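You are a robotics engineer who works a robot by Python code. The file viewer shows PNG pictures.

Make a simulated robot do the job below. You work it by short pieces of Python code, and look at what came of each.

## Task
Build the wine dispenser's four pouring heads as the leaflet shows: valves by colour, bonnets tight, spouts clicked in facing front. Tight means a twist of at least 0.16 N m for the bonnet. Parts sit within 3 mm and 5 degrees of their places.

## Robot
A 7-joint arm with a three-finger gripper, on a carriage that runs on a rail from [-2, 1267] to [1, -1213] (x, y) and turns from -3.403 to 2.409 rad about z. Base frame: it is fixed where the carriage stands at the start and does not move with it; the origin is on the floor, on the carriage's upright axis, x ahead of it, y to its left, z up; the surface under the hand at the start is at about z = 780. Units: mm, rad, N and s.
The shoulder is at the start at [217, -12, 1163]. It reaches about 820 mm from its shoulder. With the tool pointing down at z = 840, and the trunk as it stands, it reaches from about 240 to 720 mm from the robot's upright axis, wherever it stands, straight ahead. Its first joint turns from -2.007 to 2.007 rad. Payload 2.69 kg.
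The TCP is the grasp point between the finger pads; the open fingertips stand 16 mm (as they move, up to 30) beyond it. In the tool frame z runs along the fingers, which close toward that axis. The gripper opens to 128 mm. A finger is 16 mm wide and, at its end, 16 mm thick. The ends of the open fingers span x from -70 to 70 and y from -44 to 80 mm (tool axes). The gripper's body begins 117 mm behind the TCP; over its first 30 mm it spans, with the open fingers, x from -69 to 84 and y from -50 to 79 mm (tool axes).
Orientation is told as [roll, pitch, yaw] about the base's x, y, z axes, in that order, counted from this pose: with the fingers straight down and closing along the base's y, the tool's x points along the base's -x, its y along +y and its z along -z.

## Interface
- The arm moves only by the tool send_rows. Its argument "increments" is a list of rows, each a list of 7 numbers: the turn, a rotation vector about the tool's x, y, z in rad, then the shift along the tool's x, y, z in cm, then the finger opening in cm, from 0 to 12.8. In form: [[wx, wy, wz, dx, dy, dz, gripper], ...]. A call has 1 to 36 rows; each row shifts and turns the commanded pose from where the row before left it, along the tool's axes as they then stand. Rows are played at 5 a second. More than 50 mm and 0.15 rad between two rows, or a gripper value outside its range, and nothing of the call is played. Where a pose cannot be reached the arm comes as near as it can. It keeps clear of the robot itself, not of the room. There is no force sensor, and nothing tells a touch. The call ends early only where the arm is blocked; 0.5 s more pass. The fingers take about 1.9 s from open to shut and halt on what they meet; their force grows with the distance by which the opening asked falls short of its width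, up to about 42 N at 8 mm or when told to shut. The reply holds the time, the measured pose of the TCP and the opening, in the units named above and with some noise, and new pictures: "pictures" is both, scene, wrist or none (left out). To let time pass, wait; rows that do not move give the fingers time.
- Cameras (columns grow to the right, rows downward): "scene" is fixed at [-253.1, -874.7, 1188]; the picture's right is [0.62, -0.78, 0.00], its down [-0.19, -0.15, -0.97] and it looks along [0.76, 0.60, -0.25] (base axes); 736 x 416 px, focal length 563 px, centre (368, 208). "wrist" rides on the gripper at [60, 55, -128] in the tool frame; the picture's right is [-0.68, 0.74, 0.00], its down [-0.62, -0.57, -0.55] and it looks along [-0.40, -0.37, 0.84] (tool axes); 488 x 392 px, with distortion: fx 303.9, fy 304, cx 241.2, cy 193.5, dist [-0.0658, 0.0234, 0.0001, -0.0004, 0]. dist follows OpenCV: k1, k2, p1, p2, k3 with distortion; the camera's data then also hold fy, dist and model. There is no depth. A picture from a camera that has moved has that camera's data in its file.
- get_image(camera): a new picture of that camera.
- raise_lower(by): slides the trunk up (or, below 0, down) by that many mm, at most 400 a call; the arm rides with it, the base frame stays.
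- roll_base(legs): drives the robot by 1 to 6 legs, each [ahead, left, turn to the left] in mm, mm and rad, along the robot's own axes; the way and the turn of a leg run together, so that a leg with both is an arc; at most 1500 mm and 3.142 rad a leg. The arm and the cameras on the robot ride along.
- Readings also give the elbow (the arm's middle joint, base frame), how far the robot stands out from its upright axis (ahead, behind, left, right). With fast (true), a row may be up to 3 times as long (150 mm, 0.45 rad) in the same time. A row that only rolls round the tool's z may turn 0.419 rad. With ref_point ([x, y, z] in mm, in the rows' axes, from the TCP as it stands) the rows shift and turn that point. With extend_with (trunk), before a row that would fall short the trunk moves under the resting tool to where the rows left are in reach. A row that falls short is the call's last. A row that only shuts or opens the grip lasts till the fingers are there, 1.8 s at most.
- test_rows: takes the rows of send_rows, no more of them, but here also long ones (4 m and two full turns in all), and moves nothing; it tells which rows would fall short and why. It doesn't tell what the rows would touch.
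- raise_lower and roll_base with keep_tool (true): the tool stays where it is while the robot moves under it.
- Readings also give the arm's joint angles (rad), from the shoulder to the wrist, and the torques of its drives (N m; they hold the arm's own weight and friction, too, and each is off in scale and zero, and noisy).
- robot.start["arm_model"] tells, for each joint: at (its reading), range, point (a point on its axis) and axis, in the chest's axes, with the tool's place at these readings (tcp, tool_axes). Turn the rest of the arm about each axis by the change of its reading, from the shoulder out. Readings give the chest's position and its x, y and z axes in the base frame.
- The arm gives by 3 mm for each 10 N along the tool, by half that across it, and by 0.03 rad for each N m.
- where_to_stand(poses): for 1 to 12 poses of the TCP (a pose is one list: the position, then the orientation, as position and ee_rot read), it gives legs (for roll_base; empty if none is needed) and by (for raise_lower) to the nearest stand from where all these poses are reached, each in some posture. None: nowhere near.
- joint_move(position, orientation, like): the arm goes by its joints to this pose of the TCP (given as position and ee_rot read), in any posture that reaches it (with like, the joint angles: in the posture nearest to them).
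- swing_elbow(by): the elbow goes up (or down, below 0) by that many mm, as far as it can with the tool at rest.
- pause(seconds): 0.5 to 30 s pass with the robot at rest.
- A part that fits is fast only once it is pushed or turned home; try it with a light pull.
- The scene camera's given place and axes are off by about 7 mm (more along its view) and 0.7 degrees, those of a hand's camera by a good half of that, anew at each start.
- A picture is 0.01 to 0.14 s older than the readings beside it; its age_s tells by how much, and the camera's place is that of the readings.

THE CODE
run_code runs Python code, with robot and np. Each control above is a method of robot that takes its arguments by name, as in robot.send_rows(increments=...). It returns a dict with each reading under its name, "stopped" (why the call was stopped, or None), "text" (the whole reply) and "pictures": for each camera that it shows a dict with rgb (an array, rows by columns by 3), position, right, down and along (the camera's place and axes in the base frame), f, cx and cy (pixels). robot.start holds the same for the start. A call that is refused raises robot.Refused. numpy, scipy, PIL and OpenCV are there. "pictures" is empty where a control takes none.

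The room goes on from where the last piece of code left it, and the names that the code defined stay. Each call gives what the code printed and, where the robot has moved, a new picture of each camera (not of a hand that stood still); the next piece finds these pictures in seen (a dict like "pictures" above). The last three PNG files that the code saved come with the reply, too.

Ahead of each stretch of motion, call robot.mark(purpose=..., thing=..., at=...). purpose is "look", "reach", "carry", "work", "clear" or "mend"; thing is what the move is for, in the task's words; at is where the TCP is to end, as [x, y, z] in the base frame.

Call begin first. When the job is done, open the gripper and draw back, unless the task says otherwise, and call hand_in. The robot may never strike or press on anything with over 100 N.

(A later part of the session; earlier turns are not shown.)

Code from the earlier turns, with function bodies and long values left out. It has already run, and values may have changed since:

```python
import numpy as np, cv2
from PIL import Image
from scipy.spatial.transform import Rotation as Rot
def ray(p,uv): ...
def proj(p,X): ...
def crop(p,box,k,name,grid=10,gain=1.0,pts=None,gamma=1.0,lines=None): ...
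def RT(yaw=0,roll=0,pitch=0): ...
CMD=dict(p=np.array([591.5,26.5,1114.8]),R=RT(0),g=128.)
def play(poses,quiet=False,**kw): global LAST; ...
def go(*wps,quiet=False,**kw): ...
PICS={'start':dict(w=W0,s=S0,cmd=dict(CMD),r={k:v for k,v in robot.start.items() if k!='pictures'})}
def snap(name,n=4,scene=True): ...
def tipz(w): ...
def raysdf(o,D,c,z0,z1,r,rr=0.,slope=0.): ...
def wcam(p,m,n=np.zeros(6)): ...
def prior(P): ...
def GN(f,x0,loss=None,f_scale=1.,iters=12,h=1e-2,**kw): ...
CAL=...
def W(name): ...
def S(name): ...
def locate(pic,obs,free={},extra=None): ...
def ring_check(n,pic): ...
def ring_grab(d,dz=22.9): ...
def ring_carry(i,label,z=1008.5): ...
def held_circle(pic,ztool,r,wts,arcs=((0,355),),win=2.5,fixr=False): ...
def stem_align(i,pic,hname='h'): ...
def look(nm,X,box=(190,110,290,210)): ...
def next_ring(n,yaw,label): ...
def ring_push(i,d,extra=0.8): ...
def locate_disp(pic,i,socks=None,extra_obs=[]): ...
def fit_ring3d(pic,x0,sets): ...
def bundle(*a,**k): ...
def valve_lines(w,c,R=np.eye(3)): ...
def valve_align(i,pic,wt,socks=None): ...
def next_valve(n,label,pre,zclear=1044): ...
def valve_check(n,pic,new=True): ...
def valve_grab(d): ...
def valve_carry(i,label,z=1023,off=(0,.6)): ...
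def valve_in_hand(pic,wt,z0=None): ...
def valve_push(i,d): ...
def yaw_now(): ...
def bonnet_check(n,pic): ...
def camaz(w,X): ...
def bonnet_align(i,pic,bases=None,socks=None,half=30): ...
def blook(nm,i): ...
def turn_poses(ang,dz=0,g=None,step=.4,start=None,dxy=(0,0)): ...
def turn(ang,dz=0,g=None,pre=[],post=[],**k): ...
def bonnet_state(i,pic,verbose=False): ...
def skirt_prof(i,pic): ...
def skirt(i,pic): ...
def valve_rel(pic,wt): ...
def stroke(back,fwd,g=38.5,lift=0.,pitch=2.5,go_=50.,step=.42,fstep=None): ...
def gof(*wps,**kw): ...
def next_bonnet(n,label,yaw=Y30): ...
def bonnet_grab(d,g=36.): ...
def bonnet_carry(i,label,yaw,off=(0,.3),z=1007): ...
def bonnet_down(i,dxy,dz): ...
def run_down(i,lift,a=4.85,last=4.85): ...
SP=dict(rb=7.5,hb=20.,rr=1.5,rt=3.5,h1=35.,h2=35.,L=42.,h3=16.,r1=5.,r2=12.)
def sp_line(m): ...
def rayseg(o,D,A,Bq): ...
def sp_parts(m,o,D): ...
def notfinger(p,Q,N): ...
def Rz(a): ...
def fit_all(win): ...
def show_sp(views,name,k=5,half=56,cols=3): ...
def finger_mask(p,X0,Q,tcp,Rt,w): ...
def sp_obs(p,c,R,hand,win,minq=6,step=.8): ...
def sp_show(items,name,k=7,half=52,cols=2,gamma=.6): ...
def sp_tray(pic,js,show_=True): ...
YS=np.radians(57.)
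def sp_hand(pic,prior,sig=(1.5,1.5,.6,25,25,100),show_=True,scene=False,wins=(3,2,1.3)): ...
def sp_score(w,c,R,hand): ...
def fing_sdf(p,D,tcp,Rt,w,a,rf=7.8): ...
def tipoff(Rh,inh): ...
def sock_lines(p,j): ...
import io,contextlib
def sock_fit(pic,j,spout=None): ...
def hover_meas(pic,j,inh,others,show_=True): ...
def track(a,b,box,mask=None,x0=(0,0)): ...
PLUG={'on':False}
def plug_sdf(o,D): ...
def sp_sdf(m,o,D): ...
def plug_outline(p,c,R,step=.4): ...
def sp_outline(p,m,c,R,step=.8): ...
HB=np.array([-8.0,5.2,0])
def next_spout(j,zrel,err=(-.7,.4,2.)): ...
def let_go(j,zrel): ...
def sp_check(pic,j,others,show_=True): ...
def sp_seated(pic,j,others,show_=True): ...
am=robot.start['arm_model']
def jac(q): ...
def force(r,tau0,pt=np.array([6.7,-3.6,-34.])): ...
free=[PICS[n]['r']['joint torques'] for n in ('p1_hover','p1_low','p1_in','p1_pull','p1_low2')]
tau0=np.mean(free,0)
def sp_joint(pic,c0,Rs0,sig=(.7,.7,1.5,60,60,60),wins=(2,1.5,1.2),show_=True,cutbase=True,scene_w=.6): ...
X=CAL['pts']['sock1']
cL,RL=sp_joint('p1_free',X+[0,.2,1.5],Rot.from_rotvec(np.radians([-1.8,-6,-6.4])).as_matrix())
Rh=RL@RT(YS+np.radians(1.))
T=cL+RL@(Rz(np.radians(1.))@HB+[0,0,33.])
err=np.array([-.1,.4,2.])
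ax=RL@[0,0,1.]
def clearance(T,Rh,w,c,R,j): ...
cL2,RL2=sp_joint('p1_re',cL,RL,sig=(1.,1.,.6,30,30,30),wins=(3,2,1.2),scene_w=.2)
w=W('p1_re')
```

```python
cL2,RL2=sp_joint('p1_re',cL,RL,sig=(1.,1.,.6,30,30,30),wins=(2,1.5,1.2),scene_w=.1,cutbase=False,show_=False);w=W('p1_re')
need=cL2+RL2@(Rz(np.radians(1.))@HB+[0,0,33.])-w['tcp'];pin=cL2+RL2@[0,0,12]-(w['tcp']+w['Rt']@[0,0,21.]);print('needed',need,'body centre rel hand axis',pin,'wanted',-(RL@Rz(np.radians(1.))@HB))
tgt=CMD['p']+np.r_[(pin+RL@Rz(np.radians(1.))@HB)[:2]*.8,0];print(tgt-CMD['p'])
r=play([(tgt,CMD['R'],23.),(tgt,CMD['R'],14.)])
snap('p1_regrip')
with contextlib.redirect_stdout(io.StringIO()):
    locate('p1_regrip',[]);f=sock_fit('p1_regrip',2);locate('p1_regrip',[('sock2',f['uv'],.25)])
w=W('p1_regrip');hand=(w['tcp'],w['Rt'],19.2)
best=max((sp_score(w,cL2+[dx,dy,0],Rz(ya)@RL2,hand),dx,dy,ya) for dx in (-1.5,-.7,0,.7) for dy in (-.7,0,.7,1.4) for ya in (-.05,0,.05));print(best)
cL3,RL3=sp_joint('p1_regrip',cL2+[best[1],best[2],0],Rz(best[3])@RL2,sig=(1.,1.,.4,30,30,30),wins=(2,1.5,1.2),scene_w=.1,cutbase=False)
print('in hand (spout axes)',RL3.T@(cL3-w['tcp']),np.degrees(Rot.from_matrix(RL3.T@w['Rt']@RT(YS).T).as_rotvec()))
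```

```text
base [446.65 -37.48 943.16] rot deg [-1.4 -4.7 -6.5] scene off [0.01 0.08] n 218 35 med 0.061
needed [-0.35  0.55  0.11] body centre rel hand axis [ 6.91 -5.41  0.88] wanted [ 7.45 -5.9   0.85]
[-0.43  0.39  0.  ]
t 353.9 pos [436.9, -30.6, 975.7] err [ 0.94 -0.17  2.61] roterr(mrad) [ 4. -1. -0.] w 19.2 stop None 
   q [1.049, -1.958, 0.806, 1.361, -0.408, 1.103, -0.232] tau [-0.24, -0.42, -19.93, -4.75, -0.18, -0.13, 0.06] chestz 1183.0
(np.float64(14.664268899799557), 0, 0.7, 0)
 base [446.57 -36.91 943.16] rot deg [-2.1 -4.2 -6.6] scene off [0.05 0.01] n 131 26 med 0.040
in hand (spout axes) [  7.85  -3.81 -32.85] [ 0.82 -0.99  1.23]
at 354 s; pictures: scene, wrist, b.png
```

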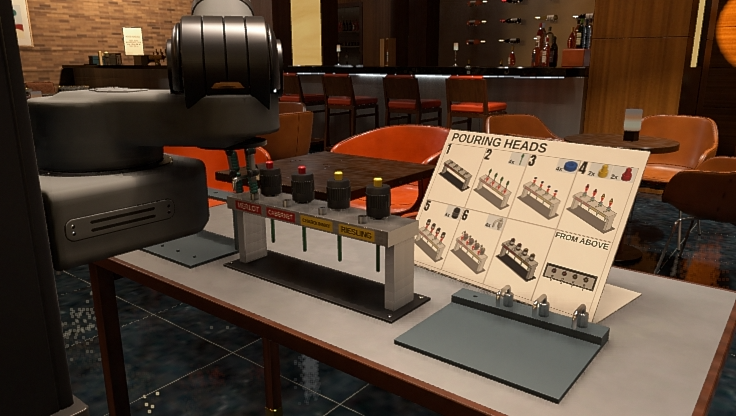

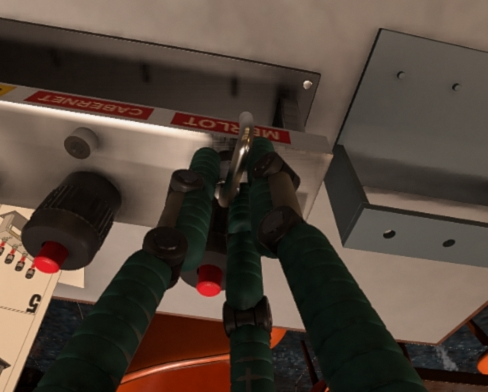

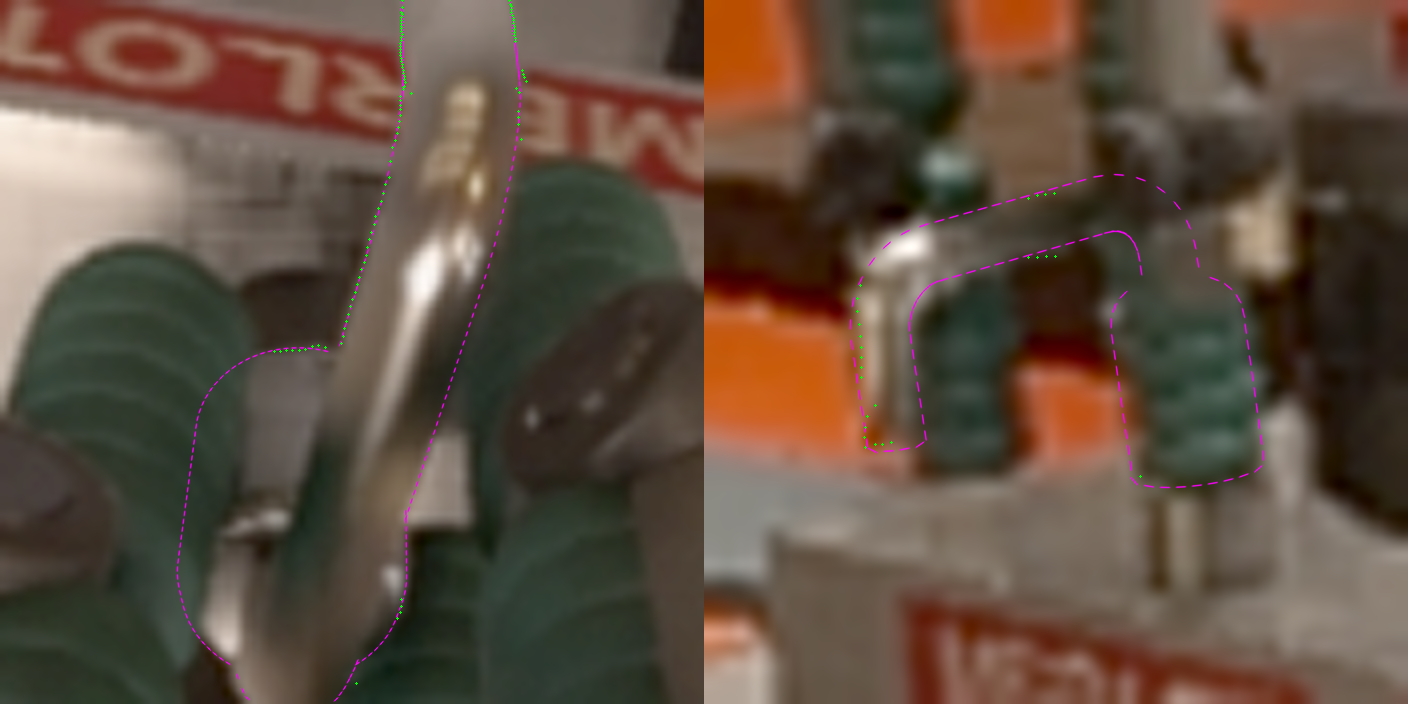

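```python
RL3c=Rot.from_rotvec([0,-.006,0]).as_matrix()@RL3
INH=(w['Rt'].T@(cL3-w['tcp']),w['Rt'].T@RL3c)
Rup=INH[1].T;print('hand tilt for an upright spout',np.degrees(Rot.from_matrix(Rup@RT(YS).T).as_rotvec()))
Ra=CMD['R'];tip0=CMD['p']+tipoff(Ra,INH);X=CAL['pts']['sock1'];err=np.array([-.2,.4,2.]);print(tip0-X)
rv=Rot.from_matrix(Rup@Ra.T).as_rotvec();ps=[]
for f_,z in ((.15,-8.5),(.45,-2.),(.8,6.),(1,13.),(1,15.),(1,12.),(1,7.),(1,3.5),(1,1.8)):
    Rk=Rot.from_rotvec(rv*f_).as_matrix()@Ra;tp=np.r_[tip0[:2]+(X[:2]-err[:2]-tip0[:2])*min(1,f_*1.5),X[2]+z-err[2]]
    ps.append((tp-tipoff(Rk,INH),Rk,14.))
print(np.array([p for p,_,_ in ps]).round(1))
robot.mark(purpose='mend',thing='lift the first spout clear and put it in again',at=[float(v) for v in ps[-1][0]])
r=play(ps);PLUG['on']=True
snap('p1_low3');d,d2,ih=hover_meas('p1_low3',1,INH,[2]);print(force(r,tau0).round(2))
```

```text
hand tilt for an upright spout [ 0.78 -0.65  1.24]
[ -0.78   0.69 -11.29]
[[436.6 -31.1 974. ]
 [437.9 -32.4 980.8]
 [439.2 -33.8 989.1]
 [439.8 -34.3 996.3]
 [439.8 -34.3 998.3]
 [439.8 -34.3 995.3]
 [439.8 -34.3 990.3]
 [439.8 -34.3 986.8]
 [439.8 -34.3 985.1]]
t 356.2 pos [438.8, -34.6, 987.1] err [-0.99 -0.32  1.99] roterr(mrad) [ 1. -3. -3.] w 19.2 stop None 
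   q [1.011, -1.861, 0.778, 1.361, -0.314, 1.15, -0.478] tau [0.35, -0.78, -19.91, -4.62, 0.12, -0.13, 0.1] chestz 1183.0
 sock 1 shift [ 0.27 -0.4 ] n 30 med 0.033
 sock 2 shift [ 0.36 -0.78] n 160 med 0.135
 locate p1_low3 res [-0.4  0.   0.6 -0.1] true-cmd [-0.45 -0.24  1.86] rot [ 1.8 -3.6 -3.5]
 spout base [447.12 -38.62 954.12] rot(mrad) [ 1. -2. -3.] shift [ 0.05 -0.29  0.02] n 149 med 0.079 rel tcp [  7.78  -4.1  -32.85]
 tip-socket: fit [-0.11 -0.9   1.7 ]  by prior in-hand pose [-0.11 -0.59  1.68]
[ 0.32  0.07 -0.79  0.   -0.   -0.04]
at 356 s; pictures: scene, wrist, b.png
```

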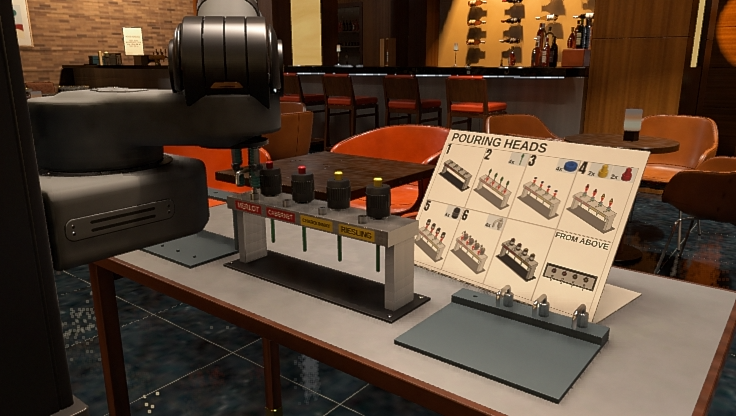

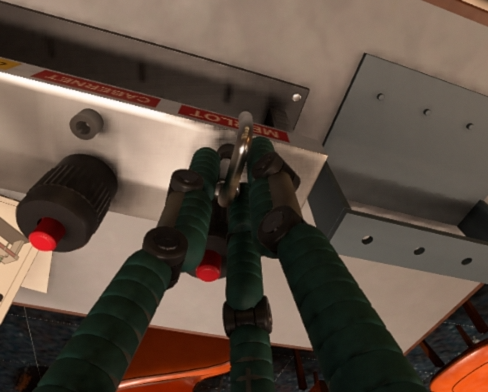

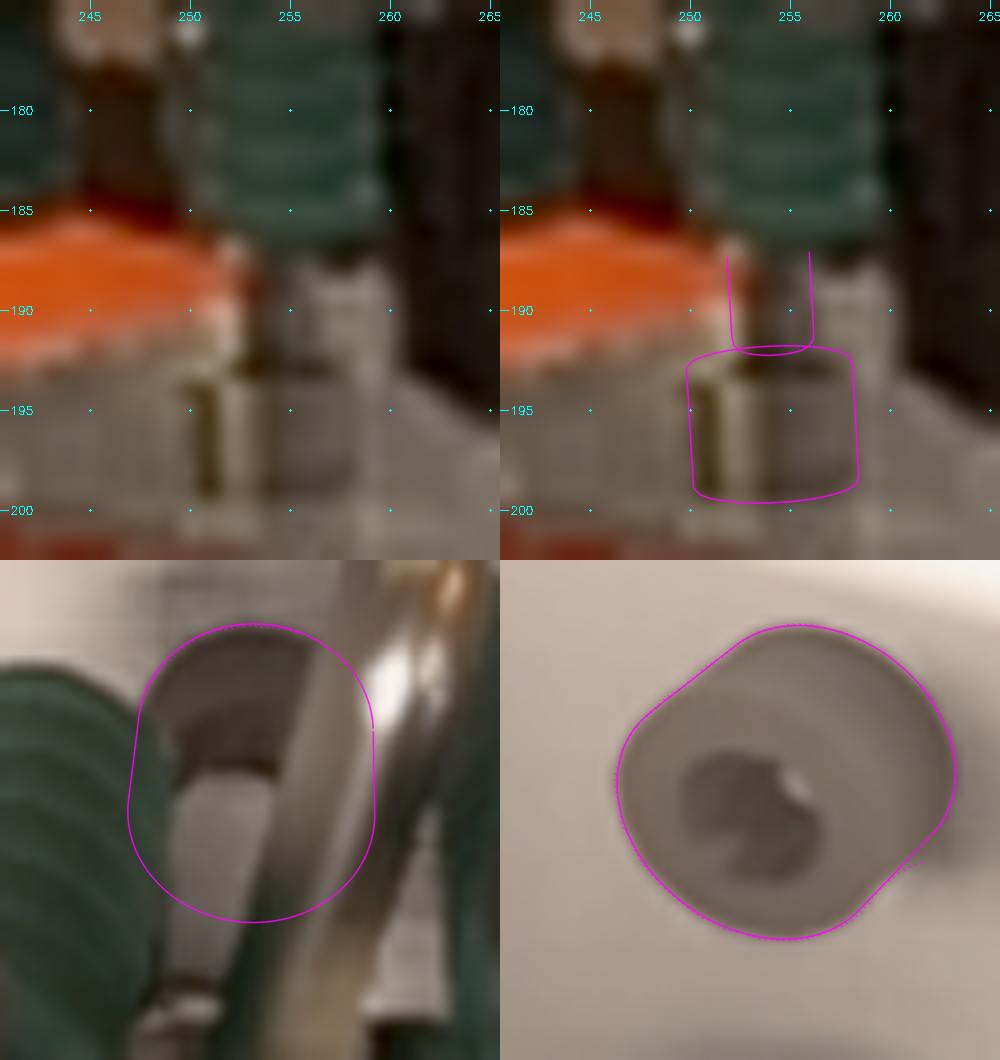

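```python
p=CMD['p'].copy();Rh=CMD['R'];zs=972.35;xy=p[:2]+[.1,.6];PLUG['on']=False
robot.mark(purpose='work',thing='press the first spout home until it clicks',at=[float(xy[0]),float(xy[1]),974.3])
prof=[]
def stage(nm,zl,ref=None):
    r=play([(np.r_[xy,z],Rh,14.) for z in zl],quiet=True);snap(nm);F=force(r,tau0)
    tr=track(S('p1_pull2'),S(nm),(234,175,240,191),x0=(0,-1));tk=track(S('p1_pull2'),S(nm),(231,165,244,175),x0=(0,-1))
    print(nm,'t',r['t'],'cmd-seat %.1f'%(zl[-1]-zs),'z',r['position'][2],'cam z %.1f'%wcam(PICS[nm]['w'],CAL['m'])['tcp'][2],'F',F.round(1)[:3],'leg mm',(tr*1.95).round(1),'knuckle',(tk*1.95).round(1),'w',r['gripper_width']);return F
F=stage('p1_s1',[p[2]-.5,p[2]-3.5,p[2]-6.5,zs+4]);assert F[2]>-4
F=stage('p1_s2',[zs+1.2])
F=stage('p1_s3',[zs-1.5])
F=stage('p1_s4',[zs-5])
```

```text
p1_s1 t 357.4 cmd-seat 4.0 z 976.8 cam z 978.0 F [ 0.3 -0.1  0.1] leg mm [-0.8 -2.1] knuckle [-0.7 -2.5] w 19.2
p1_s2 t 358.0 cmd-seat 1.2 z 974.9 cam z 975.6 F [-0.2 -0.5  0.9] leg mm [-0.4 -0. ] knuckle [-0.8 -0.6] w 19.2
p1_s3 t 358.6 cmd-seat -1.5 z 975.2 cam z 974.2 F [ 0.2  0.1 -3. ] leg mm [-0.4  0.1] knuckle [-0.6 -0. ] w 19.2
p1_s4 t 358.9 cmd-seat -5.0 z 975.2 cam z 974.1 F [  1.5   1.  -14.7] leg mm [ 0.2 -0.1] knuckle [-0.6  0.4] w 19.2
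at 359 s; pictures: scene, wrist
```

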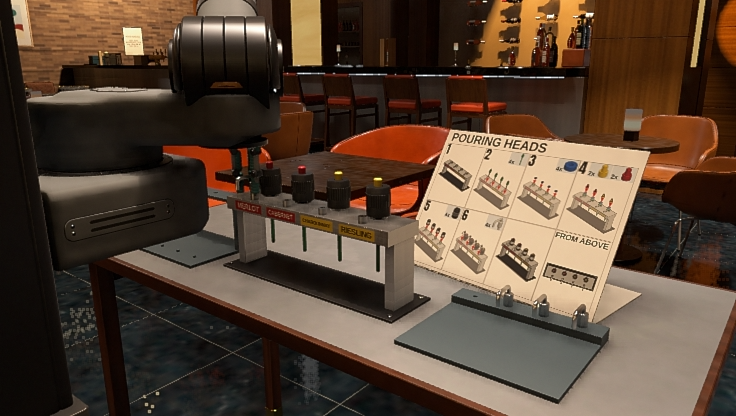

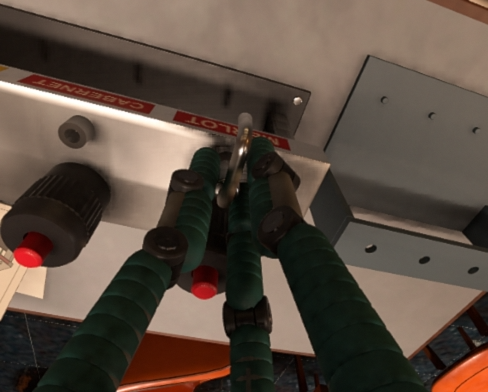

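```python
F=stage('p1_s5',[zs-7.5,zs-10]);F=stage('p1_s6',[zs-12.5,zs-14.5])
Image.fromarray(np.hstack([crop(S(n),(230,160,266,202),10,None,gamma=.6,grid=5) for n in ('p1_s1','p1_s3','p1_s4','p1_s6')])).save('a.png')
Image.fromarray(np.hstack([crop(W(n),(205,100,265,210),6,None,gamma=.55,grid=5) for n in ('p1_s1','p1_s3','p1_s4','p1_s6')])).save('c.png')
```

```text
p1_s5 t 359.5 cmd-seat -10.0 z 974.9 cam z 974.5 F [  1.2   3.5 -26.1] leg mm [0.3 0. ] knuckle [-0.6  0.6] w 19.2
p1_s6 t 360.2 cmd-seat -14.5 z 971.1 cam z 970.2 F [  5.8   2.5 -28.8] leg mm [ 0.4 -0.1] knuckle [-2.2  3.9] w 18.8
at 360 s; pictures: scene, wrist, a.png, c.png
```

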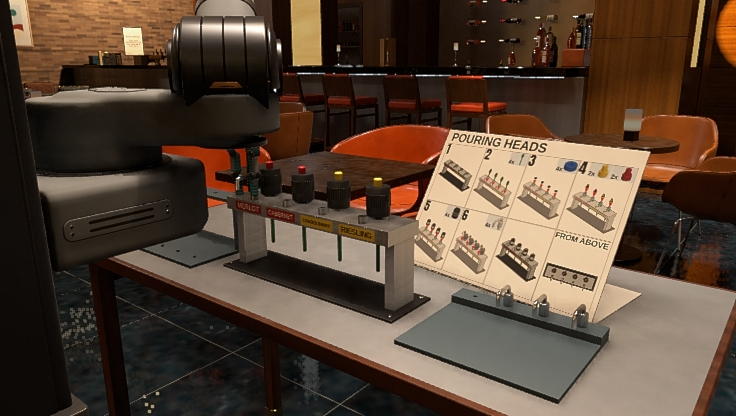

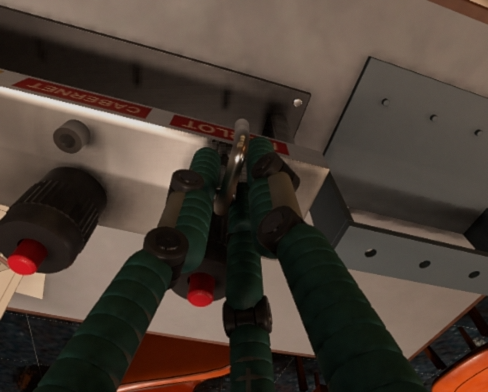

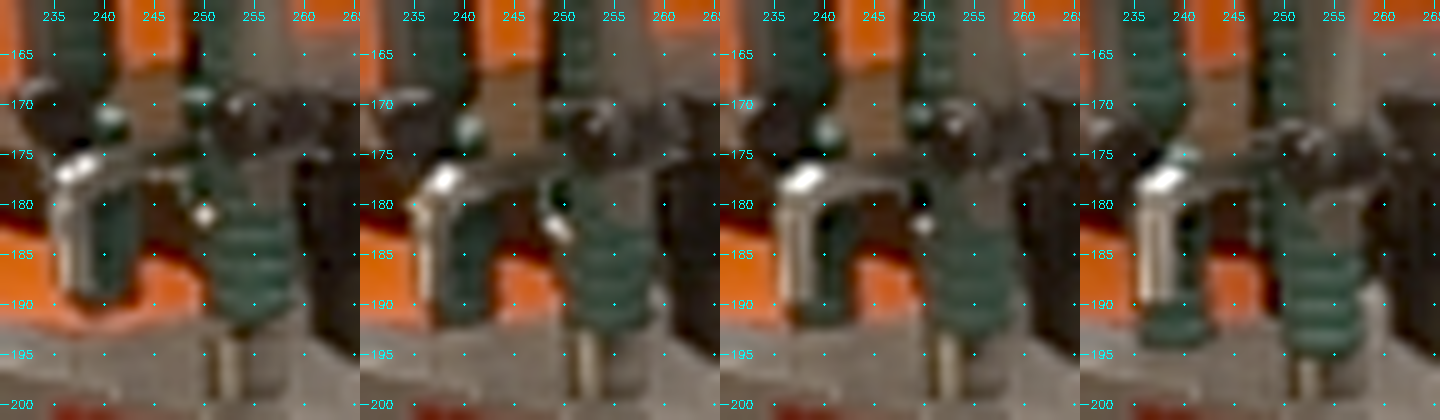

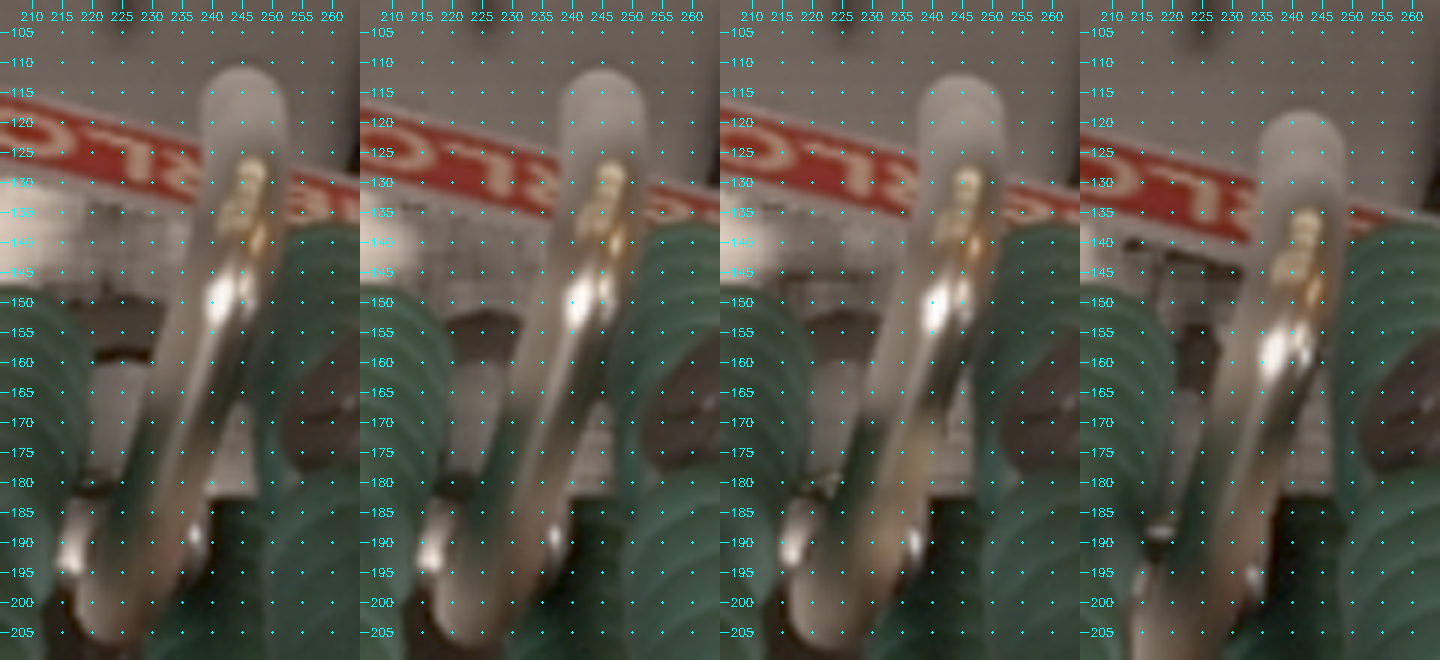

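```python
def true_tcp(nm,k=2):
    CAL['noise'].pop(nm,None)
    with contextlib.redirect_stdout(io.StringIO()):
        locate(nm,[]);f=sock_fit(nm,k);locate(nm,[('sock%d'%k,f['uv'],.25)])
    return W(nm)['tcp']
for n in ('p1_s2','p1_s3','p1_s4','p1_s5','p1_s6'): print(n,true_tcp(n),true_tcp(n)-PICS[n]['cmd']['p'])
T=true_tcp('p1_s6');free_off=true_tcp('p1_s2')-PICS['p1_s2']['cmd']['p'];print(free_off)
```

```text
p1_s2 [439.23 -34.02 975.35] [-0.66 -0.34  1.8 ]
p1_s3 [439.22 -33.79 974.38] [-0.66 -0.11  3.53]
p1_s4 [439.3  -33.58 974.26] [-0.58  0.1   6.91]
p1_s5 [438.83 -33.39 974.28] [-1.05  0.29 11.93]
p1_s6 [437.19 -32.15 970.56] [-2.7   1.53 12.71]
[-0.66 -0.34  1.8 ]
at 360 s; pictures: none, as the robot has not moved
```

```python
xy=(T-free_off)[:2];zs=T[2]-1.8;print(xy,zs)
p=CMD['p'].copy()
r=play([(np.r_[(p[:2]+xy)/2,zs-5.5],Rh,14.),(np.r_[xy,zs-1.5],Rh,14.),(np.r_[xy,zs],Rh,14.)]);snap('p1_n');print(force(r,tau0).round(2),true_tcp('p1_n'),true_tcp('p1_n')-CMD['p'])
print('leg',track(S('p1_pull2'),S('p1_n'),(234,175,240,191))*1.95)
Image.fromarray(np.hstack([crop(W(n),(200,100,265,220),7,None,gamma=.55,grid=5) for n in ('p1_s6','p1_n')])).save('c.png')
```

```text
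[437.85 -31.81] 968.7574387948246
t 361.0 pos [437.2, -31.7, 971.2] err [-0.65  0.11  2.44] roterr(mrad) [-5. -7. -2.] w 18.8 stop None 
   q [1.011, -1.871, 0.808, 1.374, -0.305, 1.101, -0.45] tau [-0.98, -0.59, -20.33, -4.53, 0.92, 0.3, 0.04] chestz 1183.7
[-2.34  1.29  0.41  0.03  0.03  0.  ] [437.09 -31.98 971.  ] [-0.76 -0.18  2.25]
leg [ 0.25 -0.08]
at 361 s; pictures: scene, wrist, c.png
```

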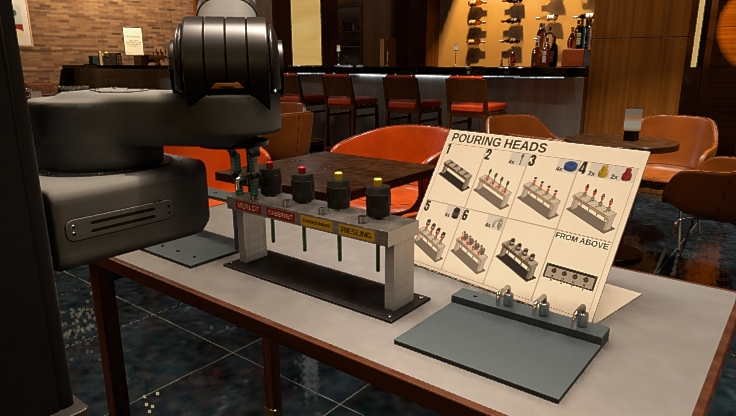

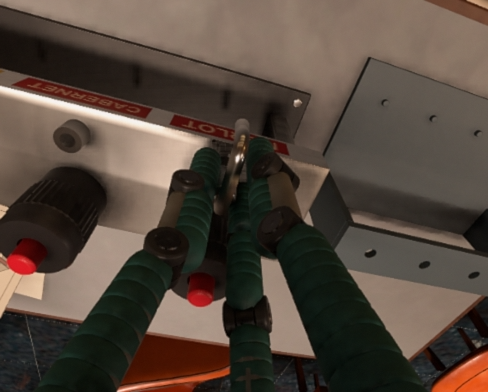

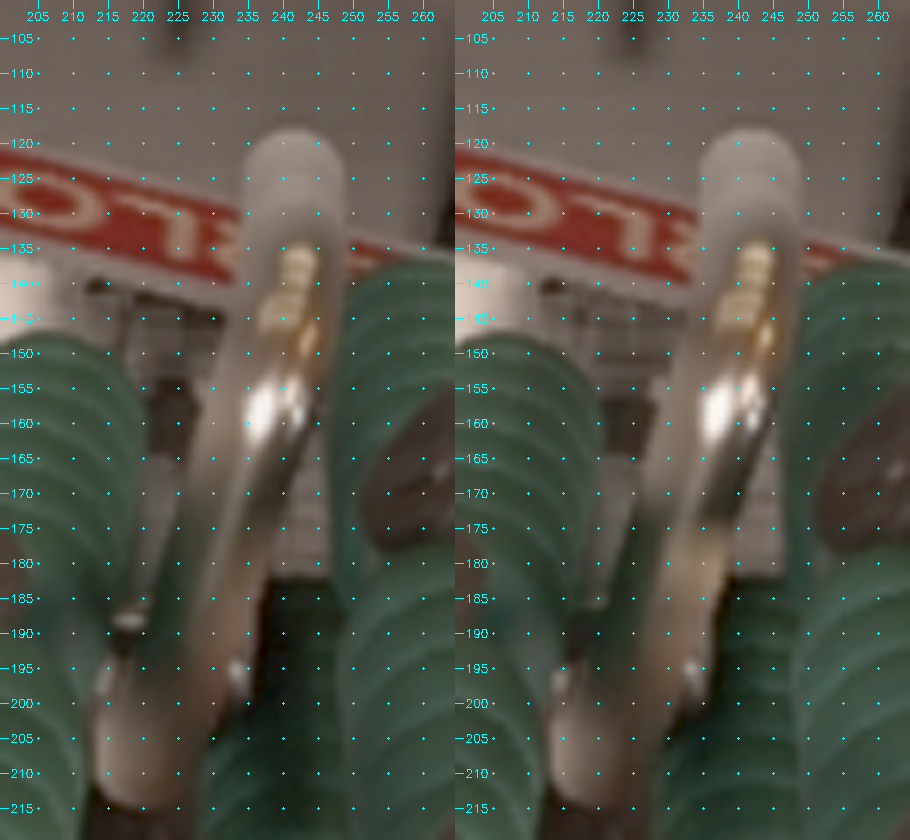

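```python
xy=xy+[.45,-.3]
robot.mark(purpose='work',thing='check the first spout with a light pull',at=[float(xy[0]),float(xy[1]),971.])
r=play([(np.r_[xy,zs+.8],Rh,14.),(np.r_[xy,zs+1.6],Rh,14.)]);snap('p1_pull3');print(force(r,tau0).round(2),true_tcp('p1_pull3'),true_tcp('p1_pull3')-CMD['p'])
print('leg',track(S('p1_n'),S('p1_pull3'),(234,175,240,191))*1.95,'knuckle',track(S('p1_n'),S('p1_pull3'),(231,167,244,177))*1.95)
```

```text
t 361.7 pos [437.4, -31.5, 973.1] err [-0.9   0.61  2.74] roterr(mrad) [ 2. -2. -4.] w 18.4 stop None 
   q [1.012, -1.866, 0.806, 1.374, -0.298, 1.103, -0.457] tau [0.17, -0.97, -20.61, -4.51, -0.08, -0.23, 0.1] chestz 1184.0
[ 0.72 -0.21 -0.49 -0.01 -0.03 -0.03] [437.33 -31.83 972.78] [-0.97  0.28  2.42]
leg [-0.11 -1.16] knuckle [ 0.66 -1.28]
at 362 s; pictures: scene, wrist
```

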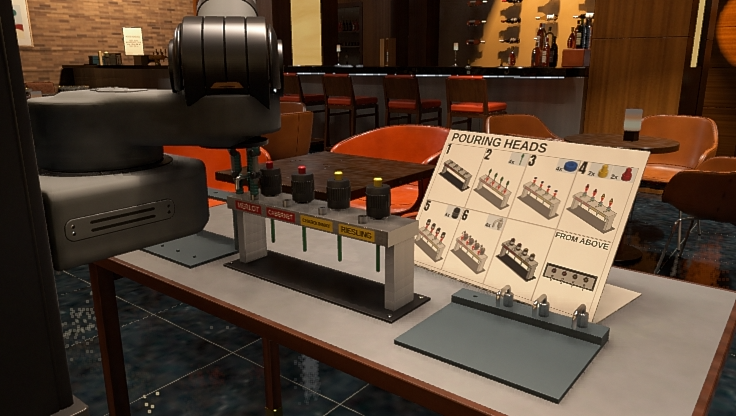

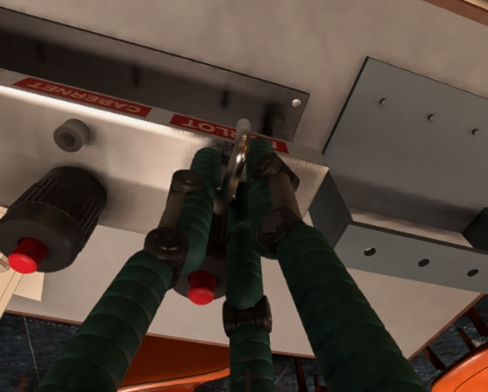

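```python
TL=np.array([818.7,-252.2,1044.9]);BR=np.array([606.8,-644.7,781.]);e1=np.array([606.8-626.8,-644.7+500.8,0]);e1/=np.linalg.norm(e1)
v=BR-TL;e2=v-e1*(v@e1);Hh=np.linalg.norm(e2);e2/=Hh;Wd=v@e1;print(Wd,Hh)
def rect(p,u0,u1,v0,v1,k=5):
    u,v=np.meshgrid(np.arange(u0,u1,1/k),np.arange(v0,v1,1/k));Xp=TL+u[...,None]*e1+v[...,None]*e2
    uv=proj(p,Xp.reshape(-1,3)).reshape(u.shape+(2,)).astype(np.float32)
    return cv2.remap(p['rgb'],uv[...,0],uv[...,1],cv2.INTER_LANCZOS4)
ims=[rect(W(n),90,Wd,170,Hh,k=2.2) for n in ('p1_at','p1_up','b1_at','v4_hover')]
Image.fromarray(np.vstack([np.hstack(ims[:2]),np.hstack(ims[2:])])).save('a.png')
Image.fromarray(rect(W('p1_up'),105,330,170,Hh,k=6)).save('b.png')
Image.fromarray(rect(W('p1_at'),105,330,170,Hh,k=6)).save('c.png')
```

```text
417.9337143882241 306.48406219192293
at 362 s; pictures: a.png, b.png, c.png
```

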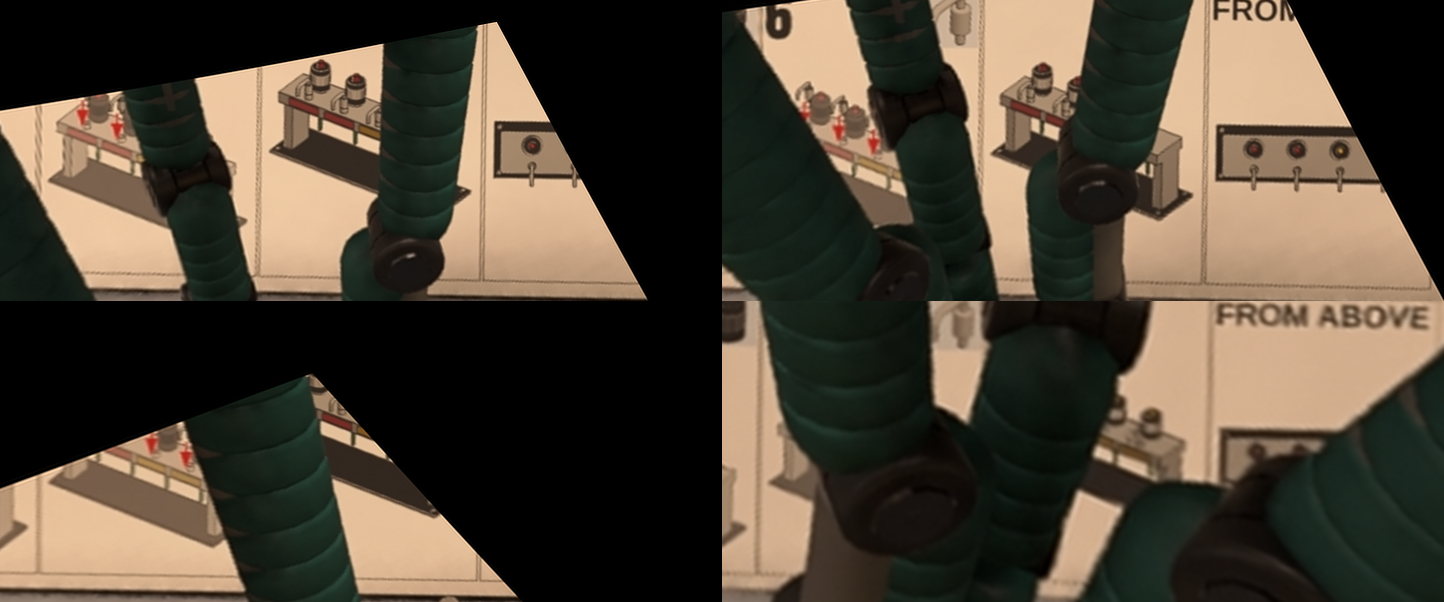

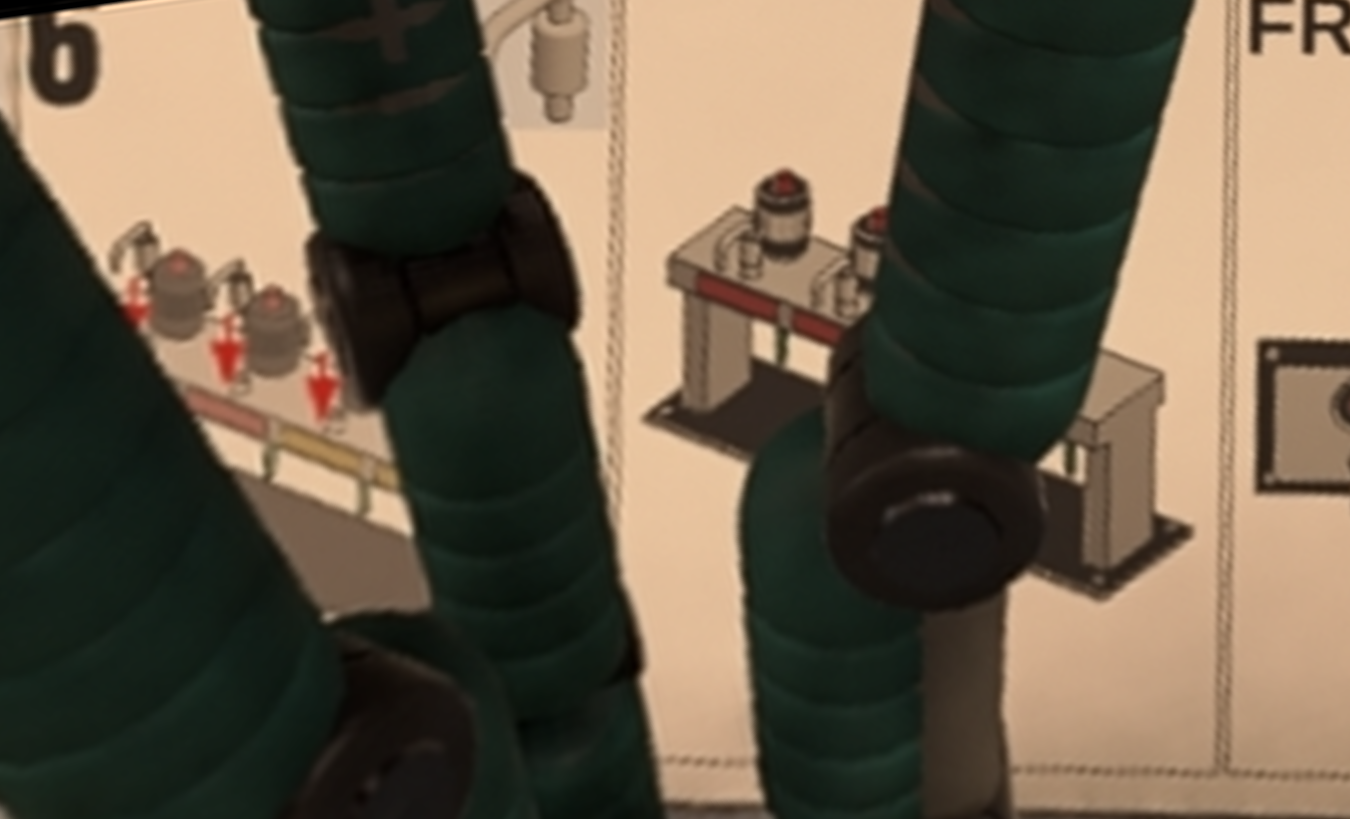

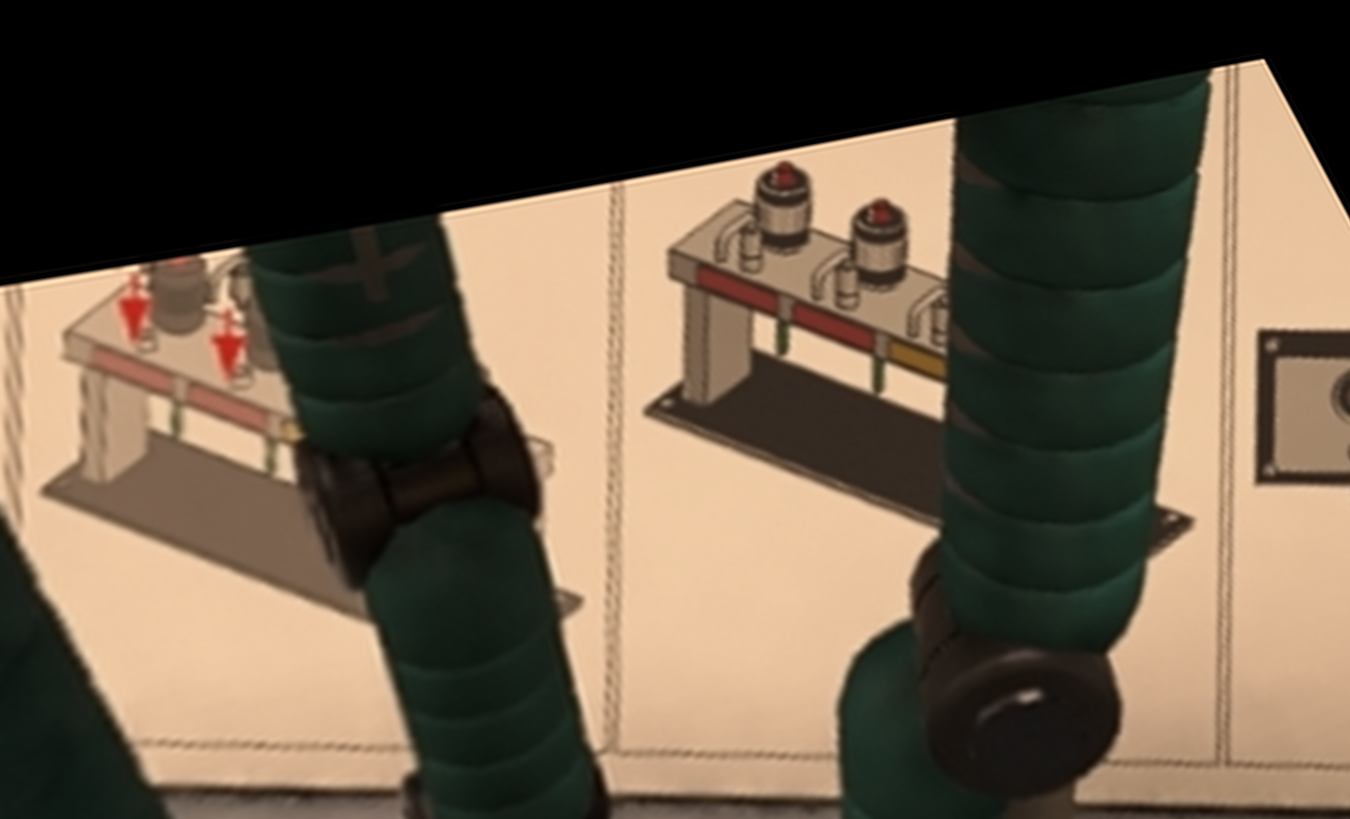

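```python
X=CAL['pts']['sock1'];FO=np.array([-.7,.0,2.1])
Tt=X+np.array([-7.4,4.8,33.5])
robot.mark(purpose='mend',thing='take a new hold on the first spout',at=[float(v) for v in Tt])
p=CMD['p'].copy();q=np.r_[xy-[.1,-.1],zs-.4];Rn=RT(YS+.003)
r=play([(q,Rh,14.),(q,Rh,26.),((q+Tt-FO)/2,Rn,26.),(Tt-FO,Rn,26.)])
snap('p1_re2');T=true_tcp('p1_re2');print('true',T,'rel socket',X-T)
w=W('p1_re2');hand=(w['tcp'],w['Rt'],26.)
best=max((sp_score(w,X+[0,0,.5],Rot.from_rotvec([a,b,y]).as_matrix(),hand),a,b,y) for a in (-.04,0,.04) for b in (-.08,-.04,0,.04) for y in np.arange(-.12,.121,.04));print(best)
cL,RL=sp_joint('p1_re2',X+[0,0,.3],Rot.from_rotvec(best[1:]).as_matrix(),sig=(1.,1.,.5,40,40,40),wins=(2,1.5,1.2),scene_w=.1,cutbase=False)
print('leg',track(S('p1_pull2'),S('p1_re2'),(234,175,239,191))*1.95)
```

```text
t 363.1 pos [441.4, -31.3, 976.1] err [0.85 1.61 3.29] roterr(mrad) [2. 3. 0.] w 26.4 stop None 
   q [0.976, -1.827, 0.81, 1.351, -0.309, 1.15, -0.466] tau [0.17, -0.9, -19.82, -4.46, 0.14, -0.1, 0.07] chestz 1184.0
true [440.81 -32.68 974.93] rel socket [  6.44  -5.03 -33.52]
(np.float64(14.51599875096398), -0.04, -0.08, np.float64(-0.03999999999999998))
 base [446.56 -37.42 943.05] rot deg [-0.6 -4.6 -2.7] scene off [0.05 0.1 ] n 195 37 med 0.100
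leg [-4.01  1.66]
at 363 s; pictures: scene, wrist, b.png
```

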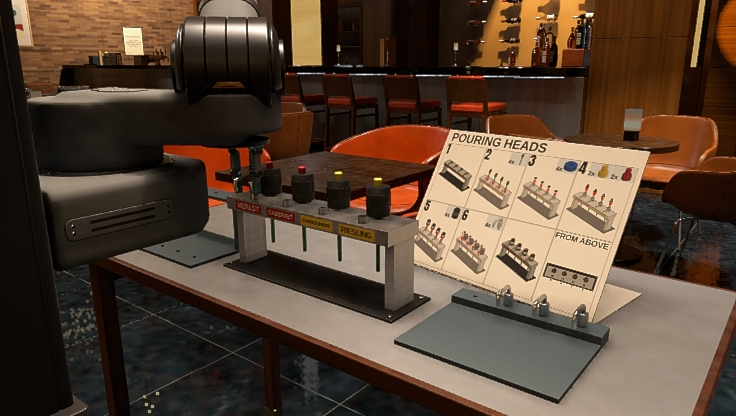

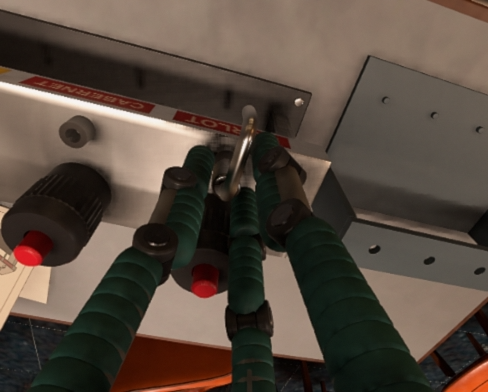

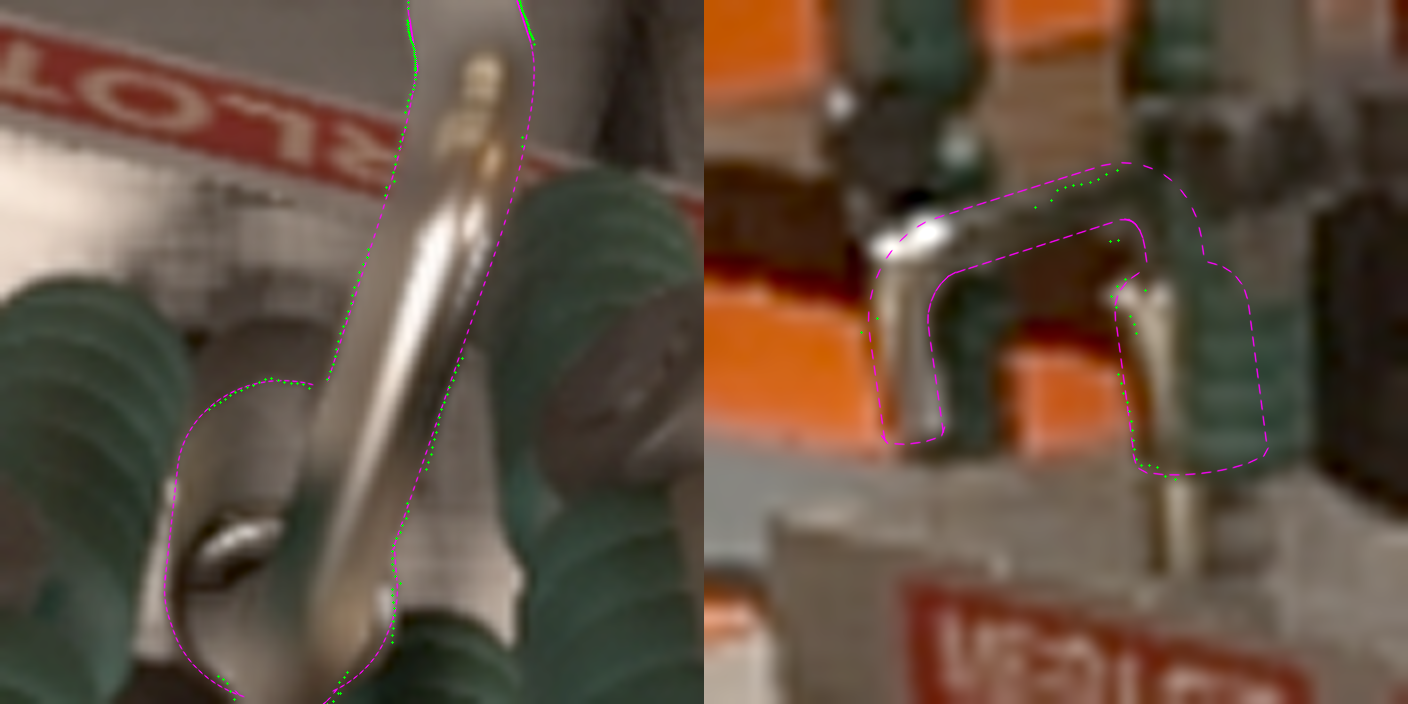

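```python
cLb=cL-[0,0,.7];Rh=Rot.from_rotvec([0,-.008,0]).as_matrix()@RL@RT(YS);RLb=Rh@RT(YS).T
Tt=cLb+RLb@np.array([-7.7,5.0,34.]);FO=T-CMD['p'];print(Tt,FO)
FO=np.array([-.2,.2,2.1]);p=CMD['p'].copy()
r=play([((p+Tt-FO)/2,Rot.from_rotvec(Rot.from_matrix(Rh@Rn.T).as_rotvec()/2).as_matrix()@Rn,26.),(Tt-FO,Rh,26.),(Tt-FO,Rh,23.),(Tt-FO,Rh,14.)])
snap('p1_regrip2');T=true_tcp('p1_regrip2');w=W('p1_regrip2');hand=(w['tcp'],w['Rt'],19.2)
best=max((sp_score(w,cL+[dx,dy,0],Rz(ya)@RL,hand),dx,dy,ya) for dx in (-1.5,-.7,0,.7) for dy in (-.7,0,.7,1.4) for ya in (-.05,0,.05));print(best)
cL3,RL3=sp_joint('p1_regrip2',cLb+[best[1],best[2],0],Rz(best[3])@RL,sig=(1.,1.,.3,30,30,30),wins=(2,1.5,1.2),scene_w=.1,cutbase=False)
print('in hand (spout axes)',RL3.T@(cL3-w['tcp']),np.degrees(Rot.from_matrix(RL3.T@w['Rt']@RT(YS).T).as_rotvec()),force(r,tau0).round(1))
```

```text
[436.15 -31.63 975.49] [0.26 0.23 2.12]
t 369.2 pos [437.2, -30.4, 974.1] err [0.85 1.43 0.71] roterr(mrad) [0. 2. 1.] w 19.1 stop None 
   q [1.033, -1.937, 0.789, 1.398, -0.384, 1.07, -0.278] tau [-1.16, -1.2, -20.17, -5.07, 0.51, -0.26, 0.0] chestz 1184.0
(np.float64(13.53788264594628), 0, 0.7, 0)
 base [446.56 -37.35 942.34] rot deg [-1.1 -4.4 -3.3] scene off [-0.01 -0.01] n 129 26 med 0.067
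in hand (spout axes) [  7.82  -4.48 -33.18] [ 0.44 -0.51  0.71] [-0.6  1.9 -0.5 -0.   0.   0. ]
at 369 s; pictures: scene, wrist, b.png
```

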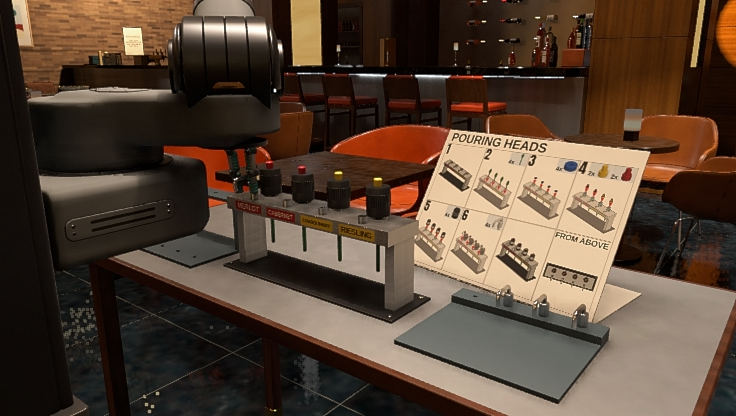

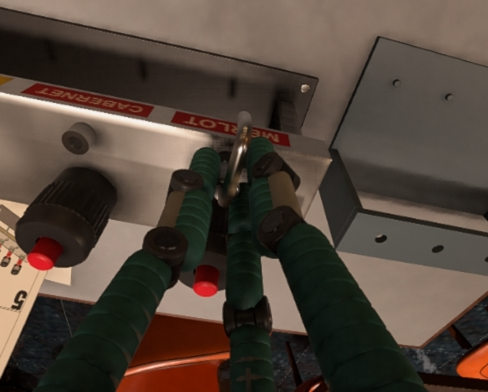

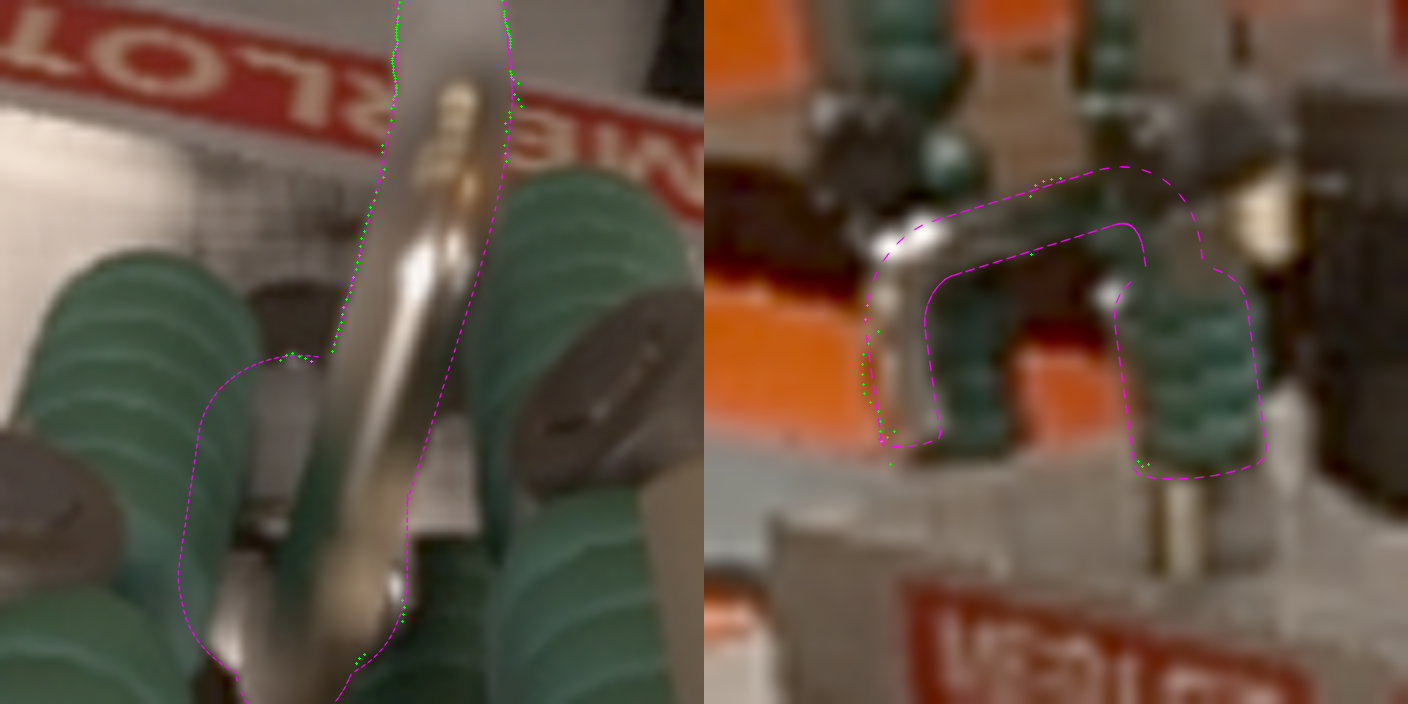

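```python
RL3c=Rot.from_rotvec([0,-.004,0]).as_matrix()@RL3
INH=(w['Rt'].T@(cL3-w['tcp']),w['Rt'].T@RL3c)
Rup=Rot.from_rotvec([-.001,.002,.003]).as_matrix()@INH[1].T;print('hand tilt for an upright spout',np.degrees(Rot.from_matrix(Rup@RT(YS).T).as_rotvec()))
Ra=CMD['R'];tip0=CMD['p']+tipoff(Ra,INH);err=np.array([-.45,-.1,1.9]);print(tip0-X)
rv=Rot.from_matrix(Rup@Ra.T).as_rotvec();ps=[]
for f_,z in ((.15,-8.5),(.45,0.),(.8,14.),(1,30.),(1,40.),(1,36.),(1,24.),(1,13.),(1,7.),(1,3.5),(1,1.8)):
    Rk=Rot.from_rotvec(rv*f_).as_matrix()@Ra;tp=np.r_[tip0[:2]+(X[:2]-err[:2]-tip0[:2])*min(1,f_*1.5),X[2]+z-err[2]]
    ps.append((tp-tipoff(Rk,INH),Rk,14.))
robot.mark(purpose='mend',thing='lift the first spout clear and put it in again',at=[float(v) for v in ps[-1][0]])
r=play(ps);PLUG['on']=True
snap('p1_low4');d,d2,ih=hover_meas('p1_low4',1,INH,[2]);print(force(r,tau0).round(2))
```

```text
hand tilt for an upright spout [ 0.37 -0.16  0.89]
[  0.14   0.07 -11.36]
t 371.7 pos [439.5, -32.8, 986.7] err [-0.58  0.31  1.17] roterr(mrad) [-1. -3.  3.] w 19.1 stop None 
   q [1.0, -1.852, 0.796, 1.337, -0.321, 1.175, -0.483] tau [0.25, -0.78, -20.48, -4.61, 0.15, -0.09, 0.1] chestz 1185.2
 sock 1 shift [-0.16  0.13] n 29 med 0.051
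 sock 2 shift [-0.12  0.09] n 160 med 0.104
 locate p1_low4 res [-0.2  0.1  0.1 -0. ] true-cmd [-0.39  0.81  1.19] rot [ 0.1 -2.9  2.4]
 spout base [447.88 -36.85 953.61] rot(mrad) [ -8. -23.  13.] shift [ 0.18 -0.01  0.08] n 154 med 0.071 rel tcp [  8.19  -4.56 -33.11]
 tip-socket: fit [0.89 0.78 1.2 ]  by prior in-hand pose [0.2  0.93 1.11]
[ 0.08 -0.   -0.03  0.   -0.01 -0.04]
at 372 s; pictures: scene, wrist, b.png
```

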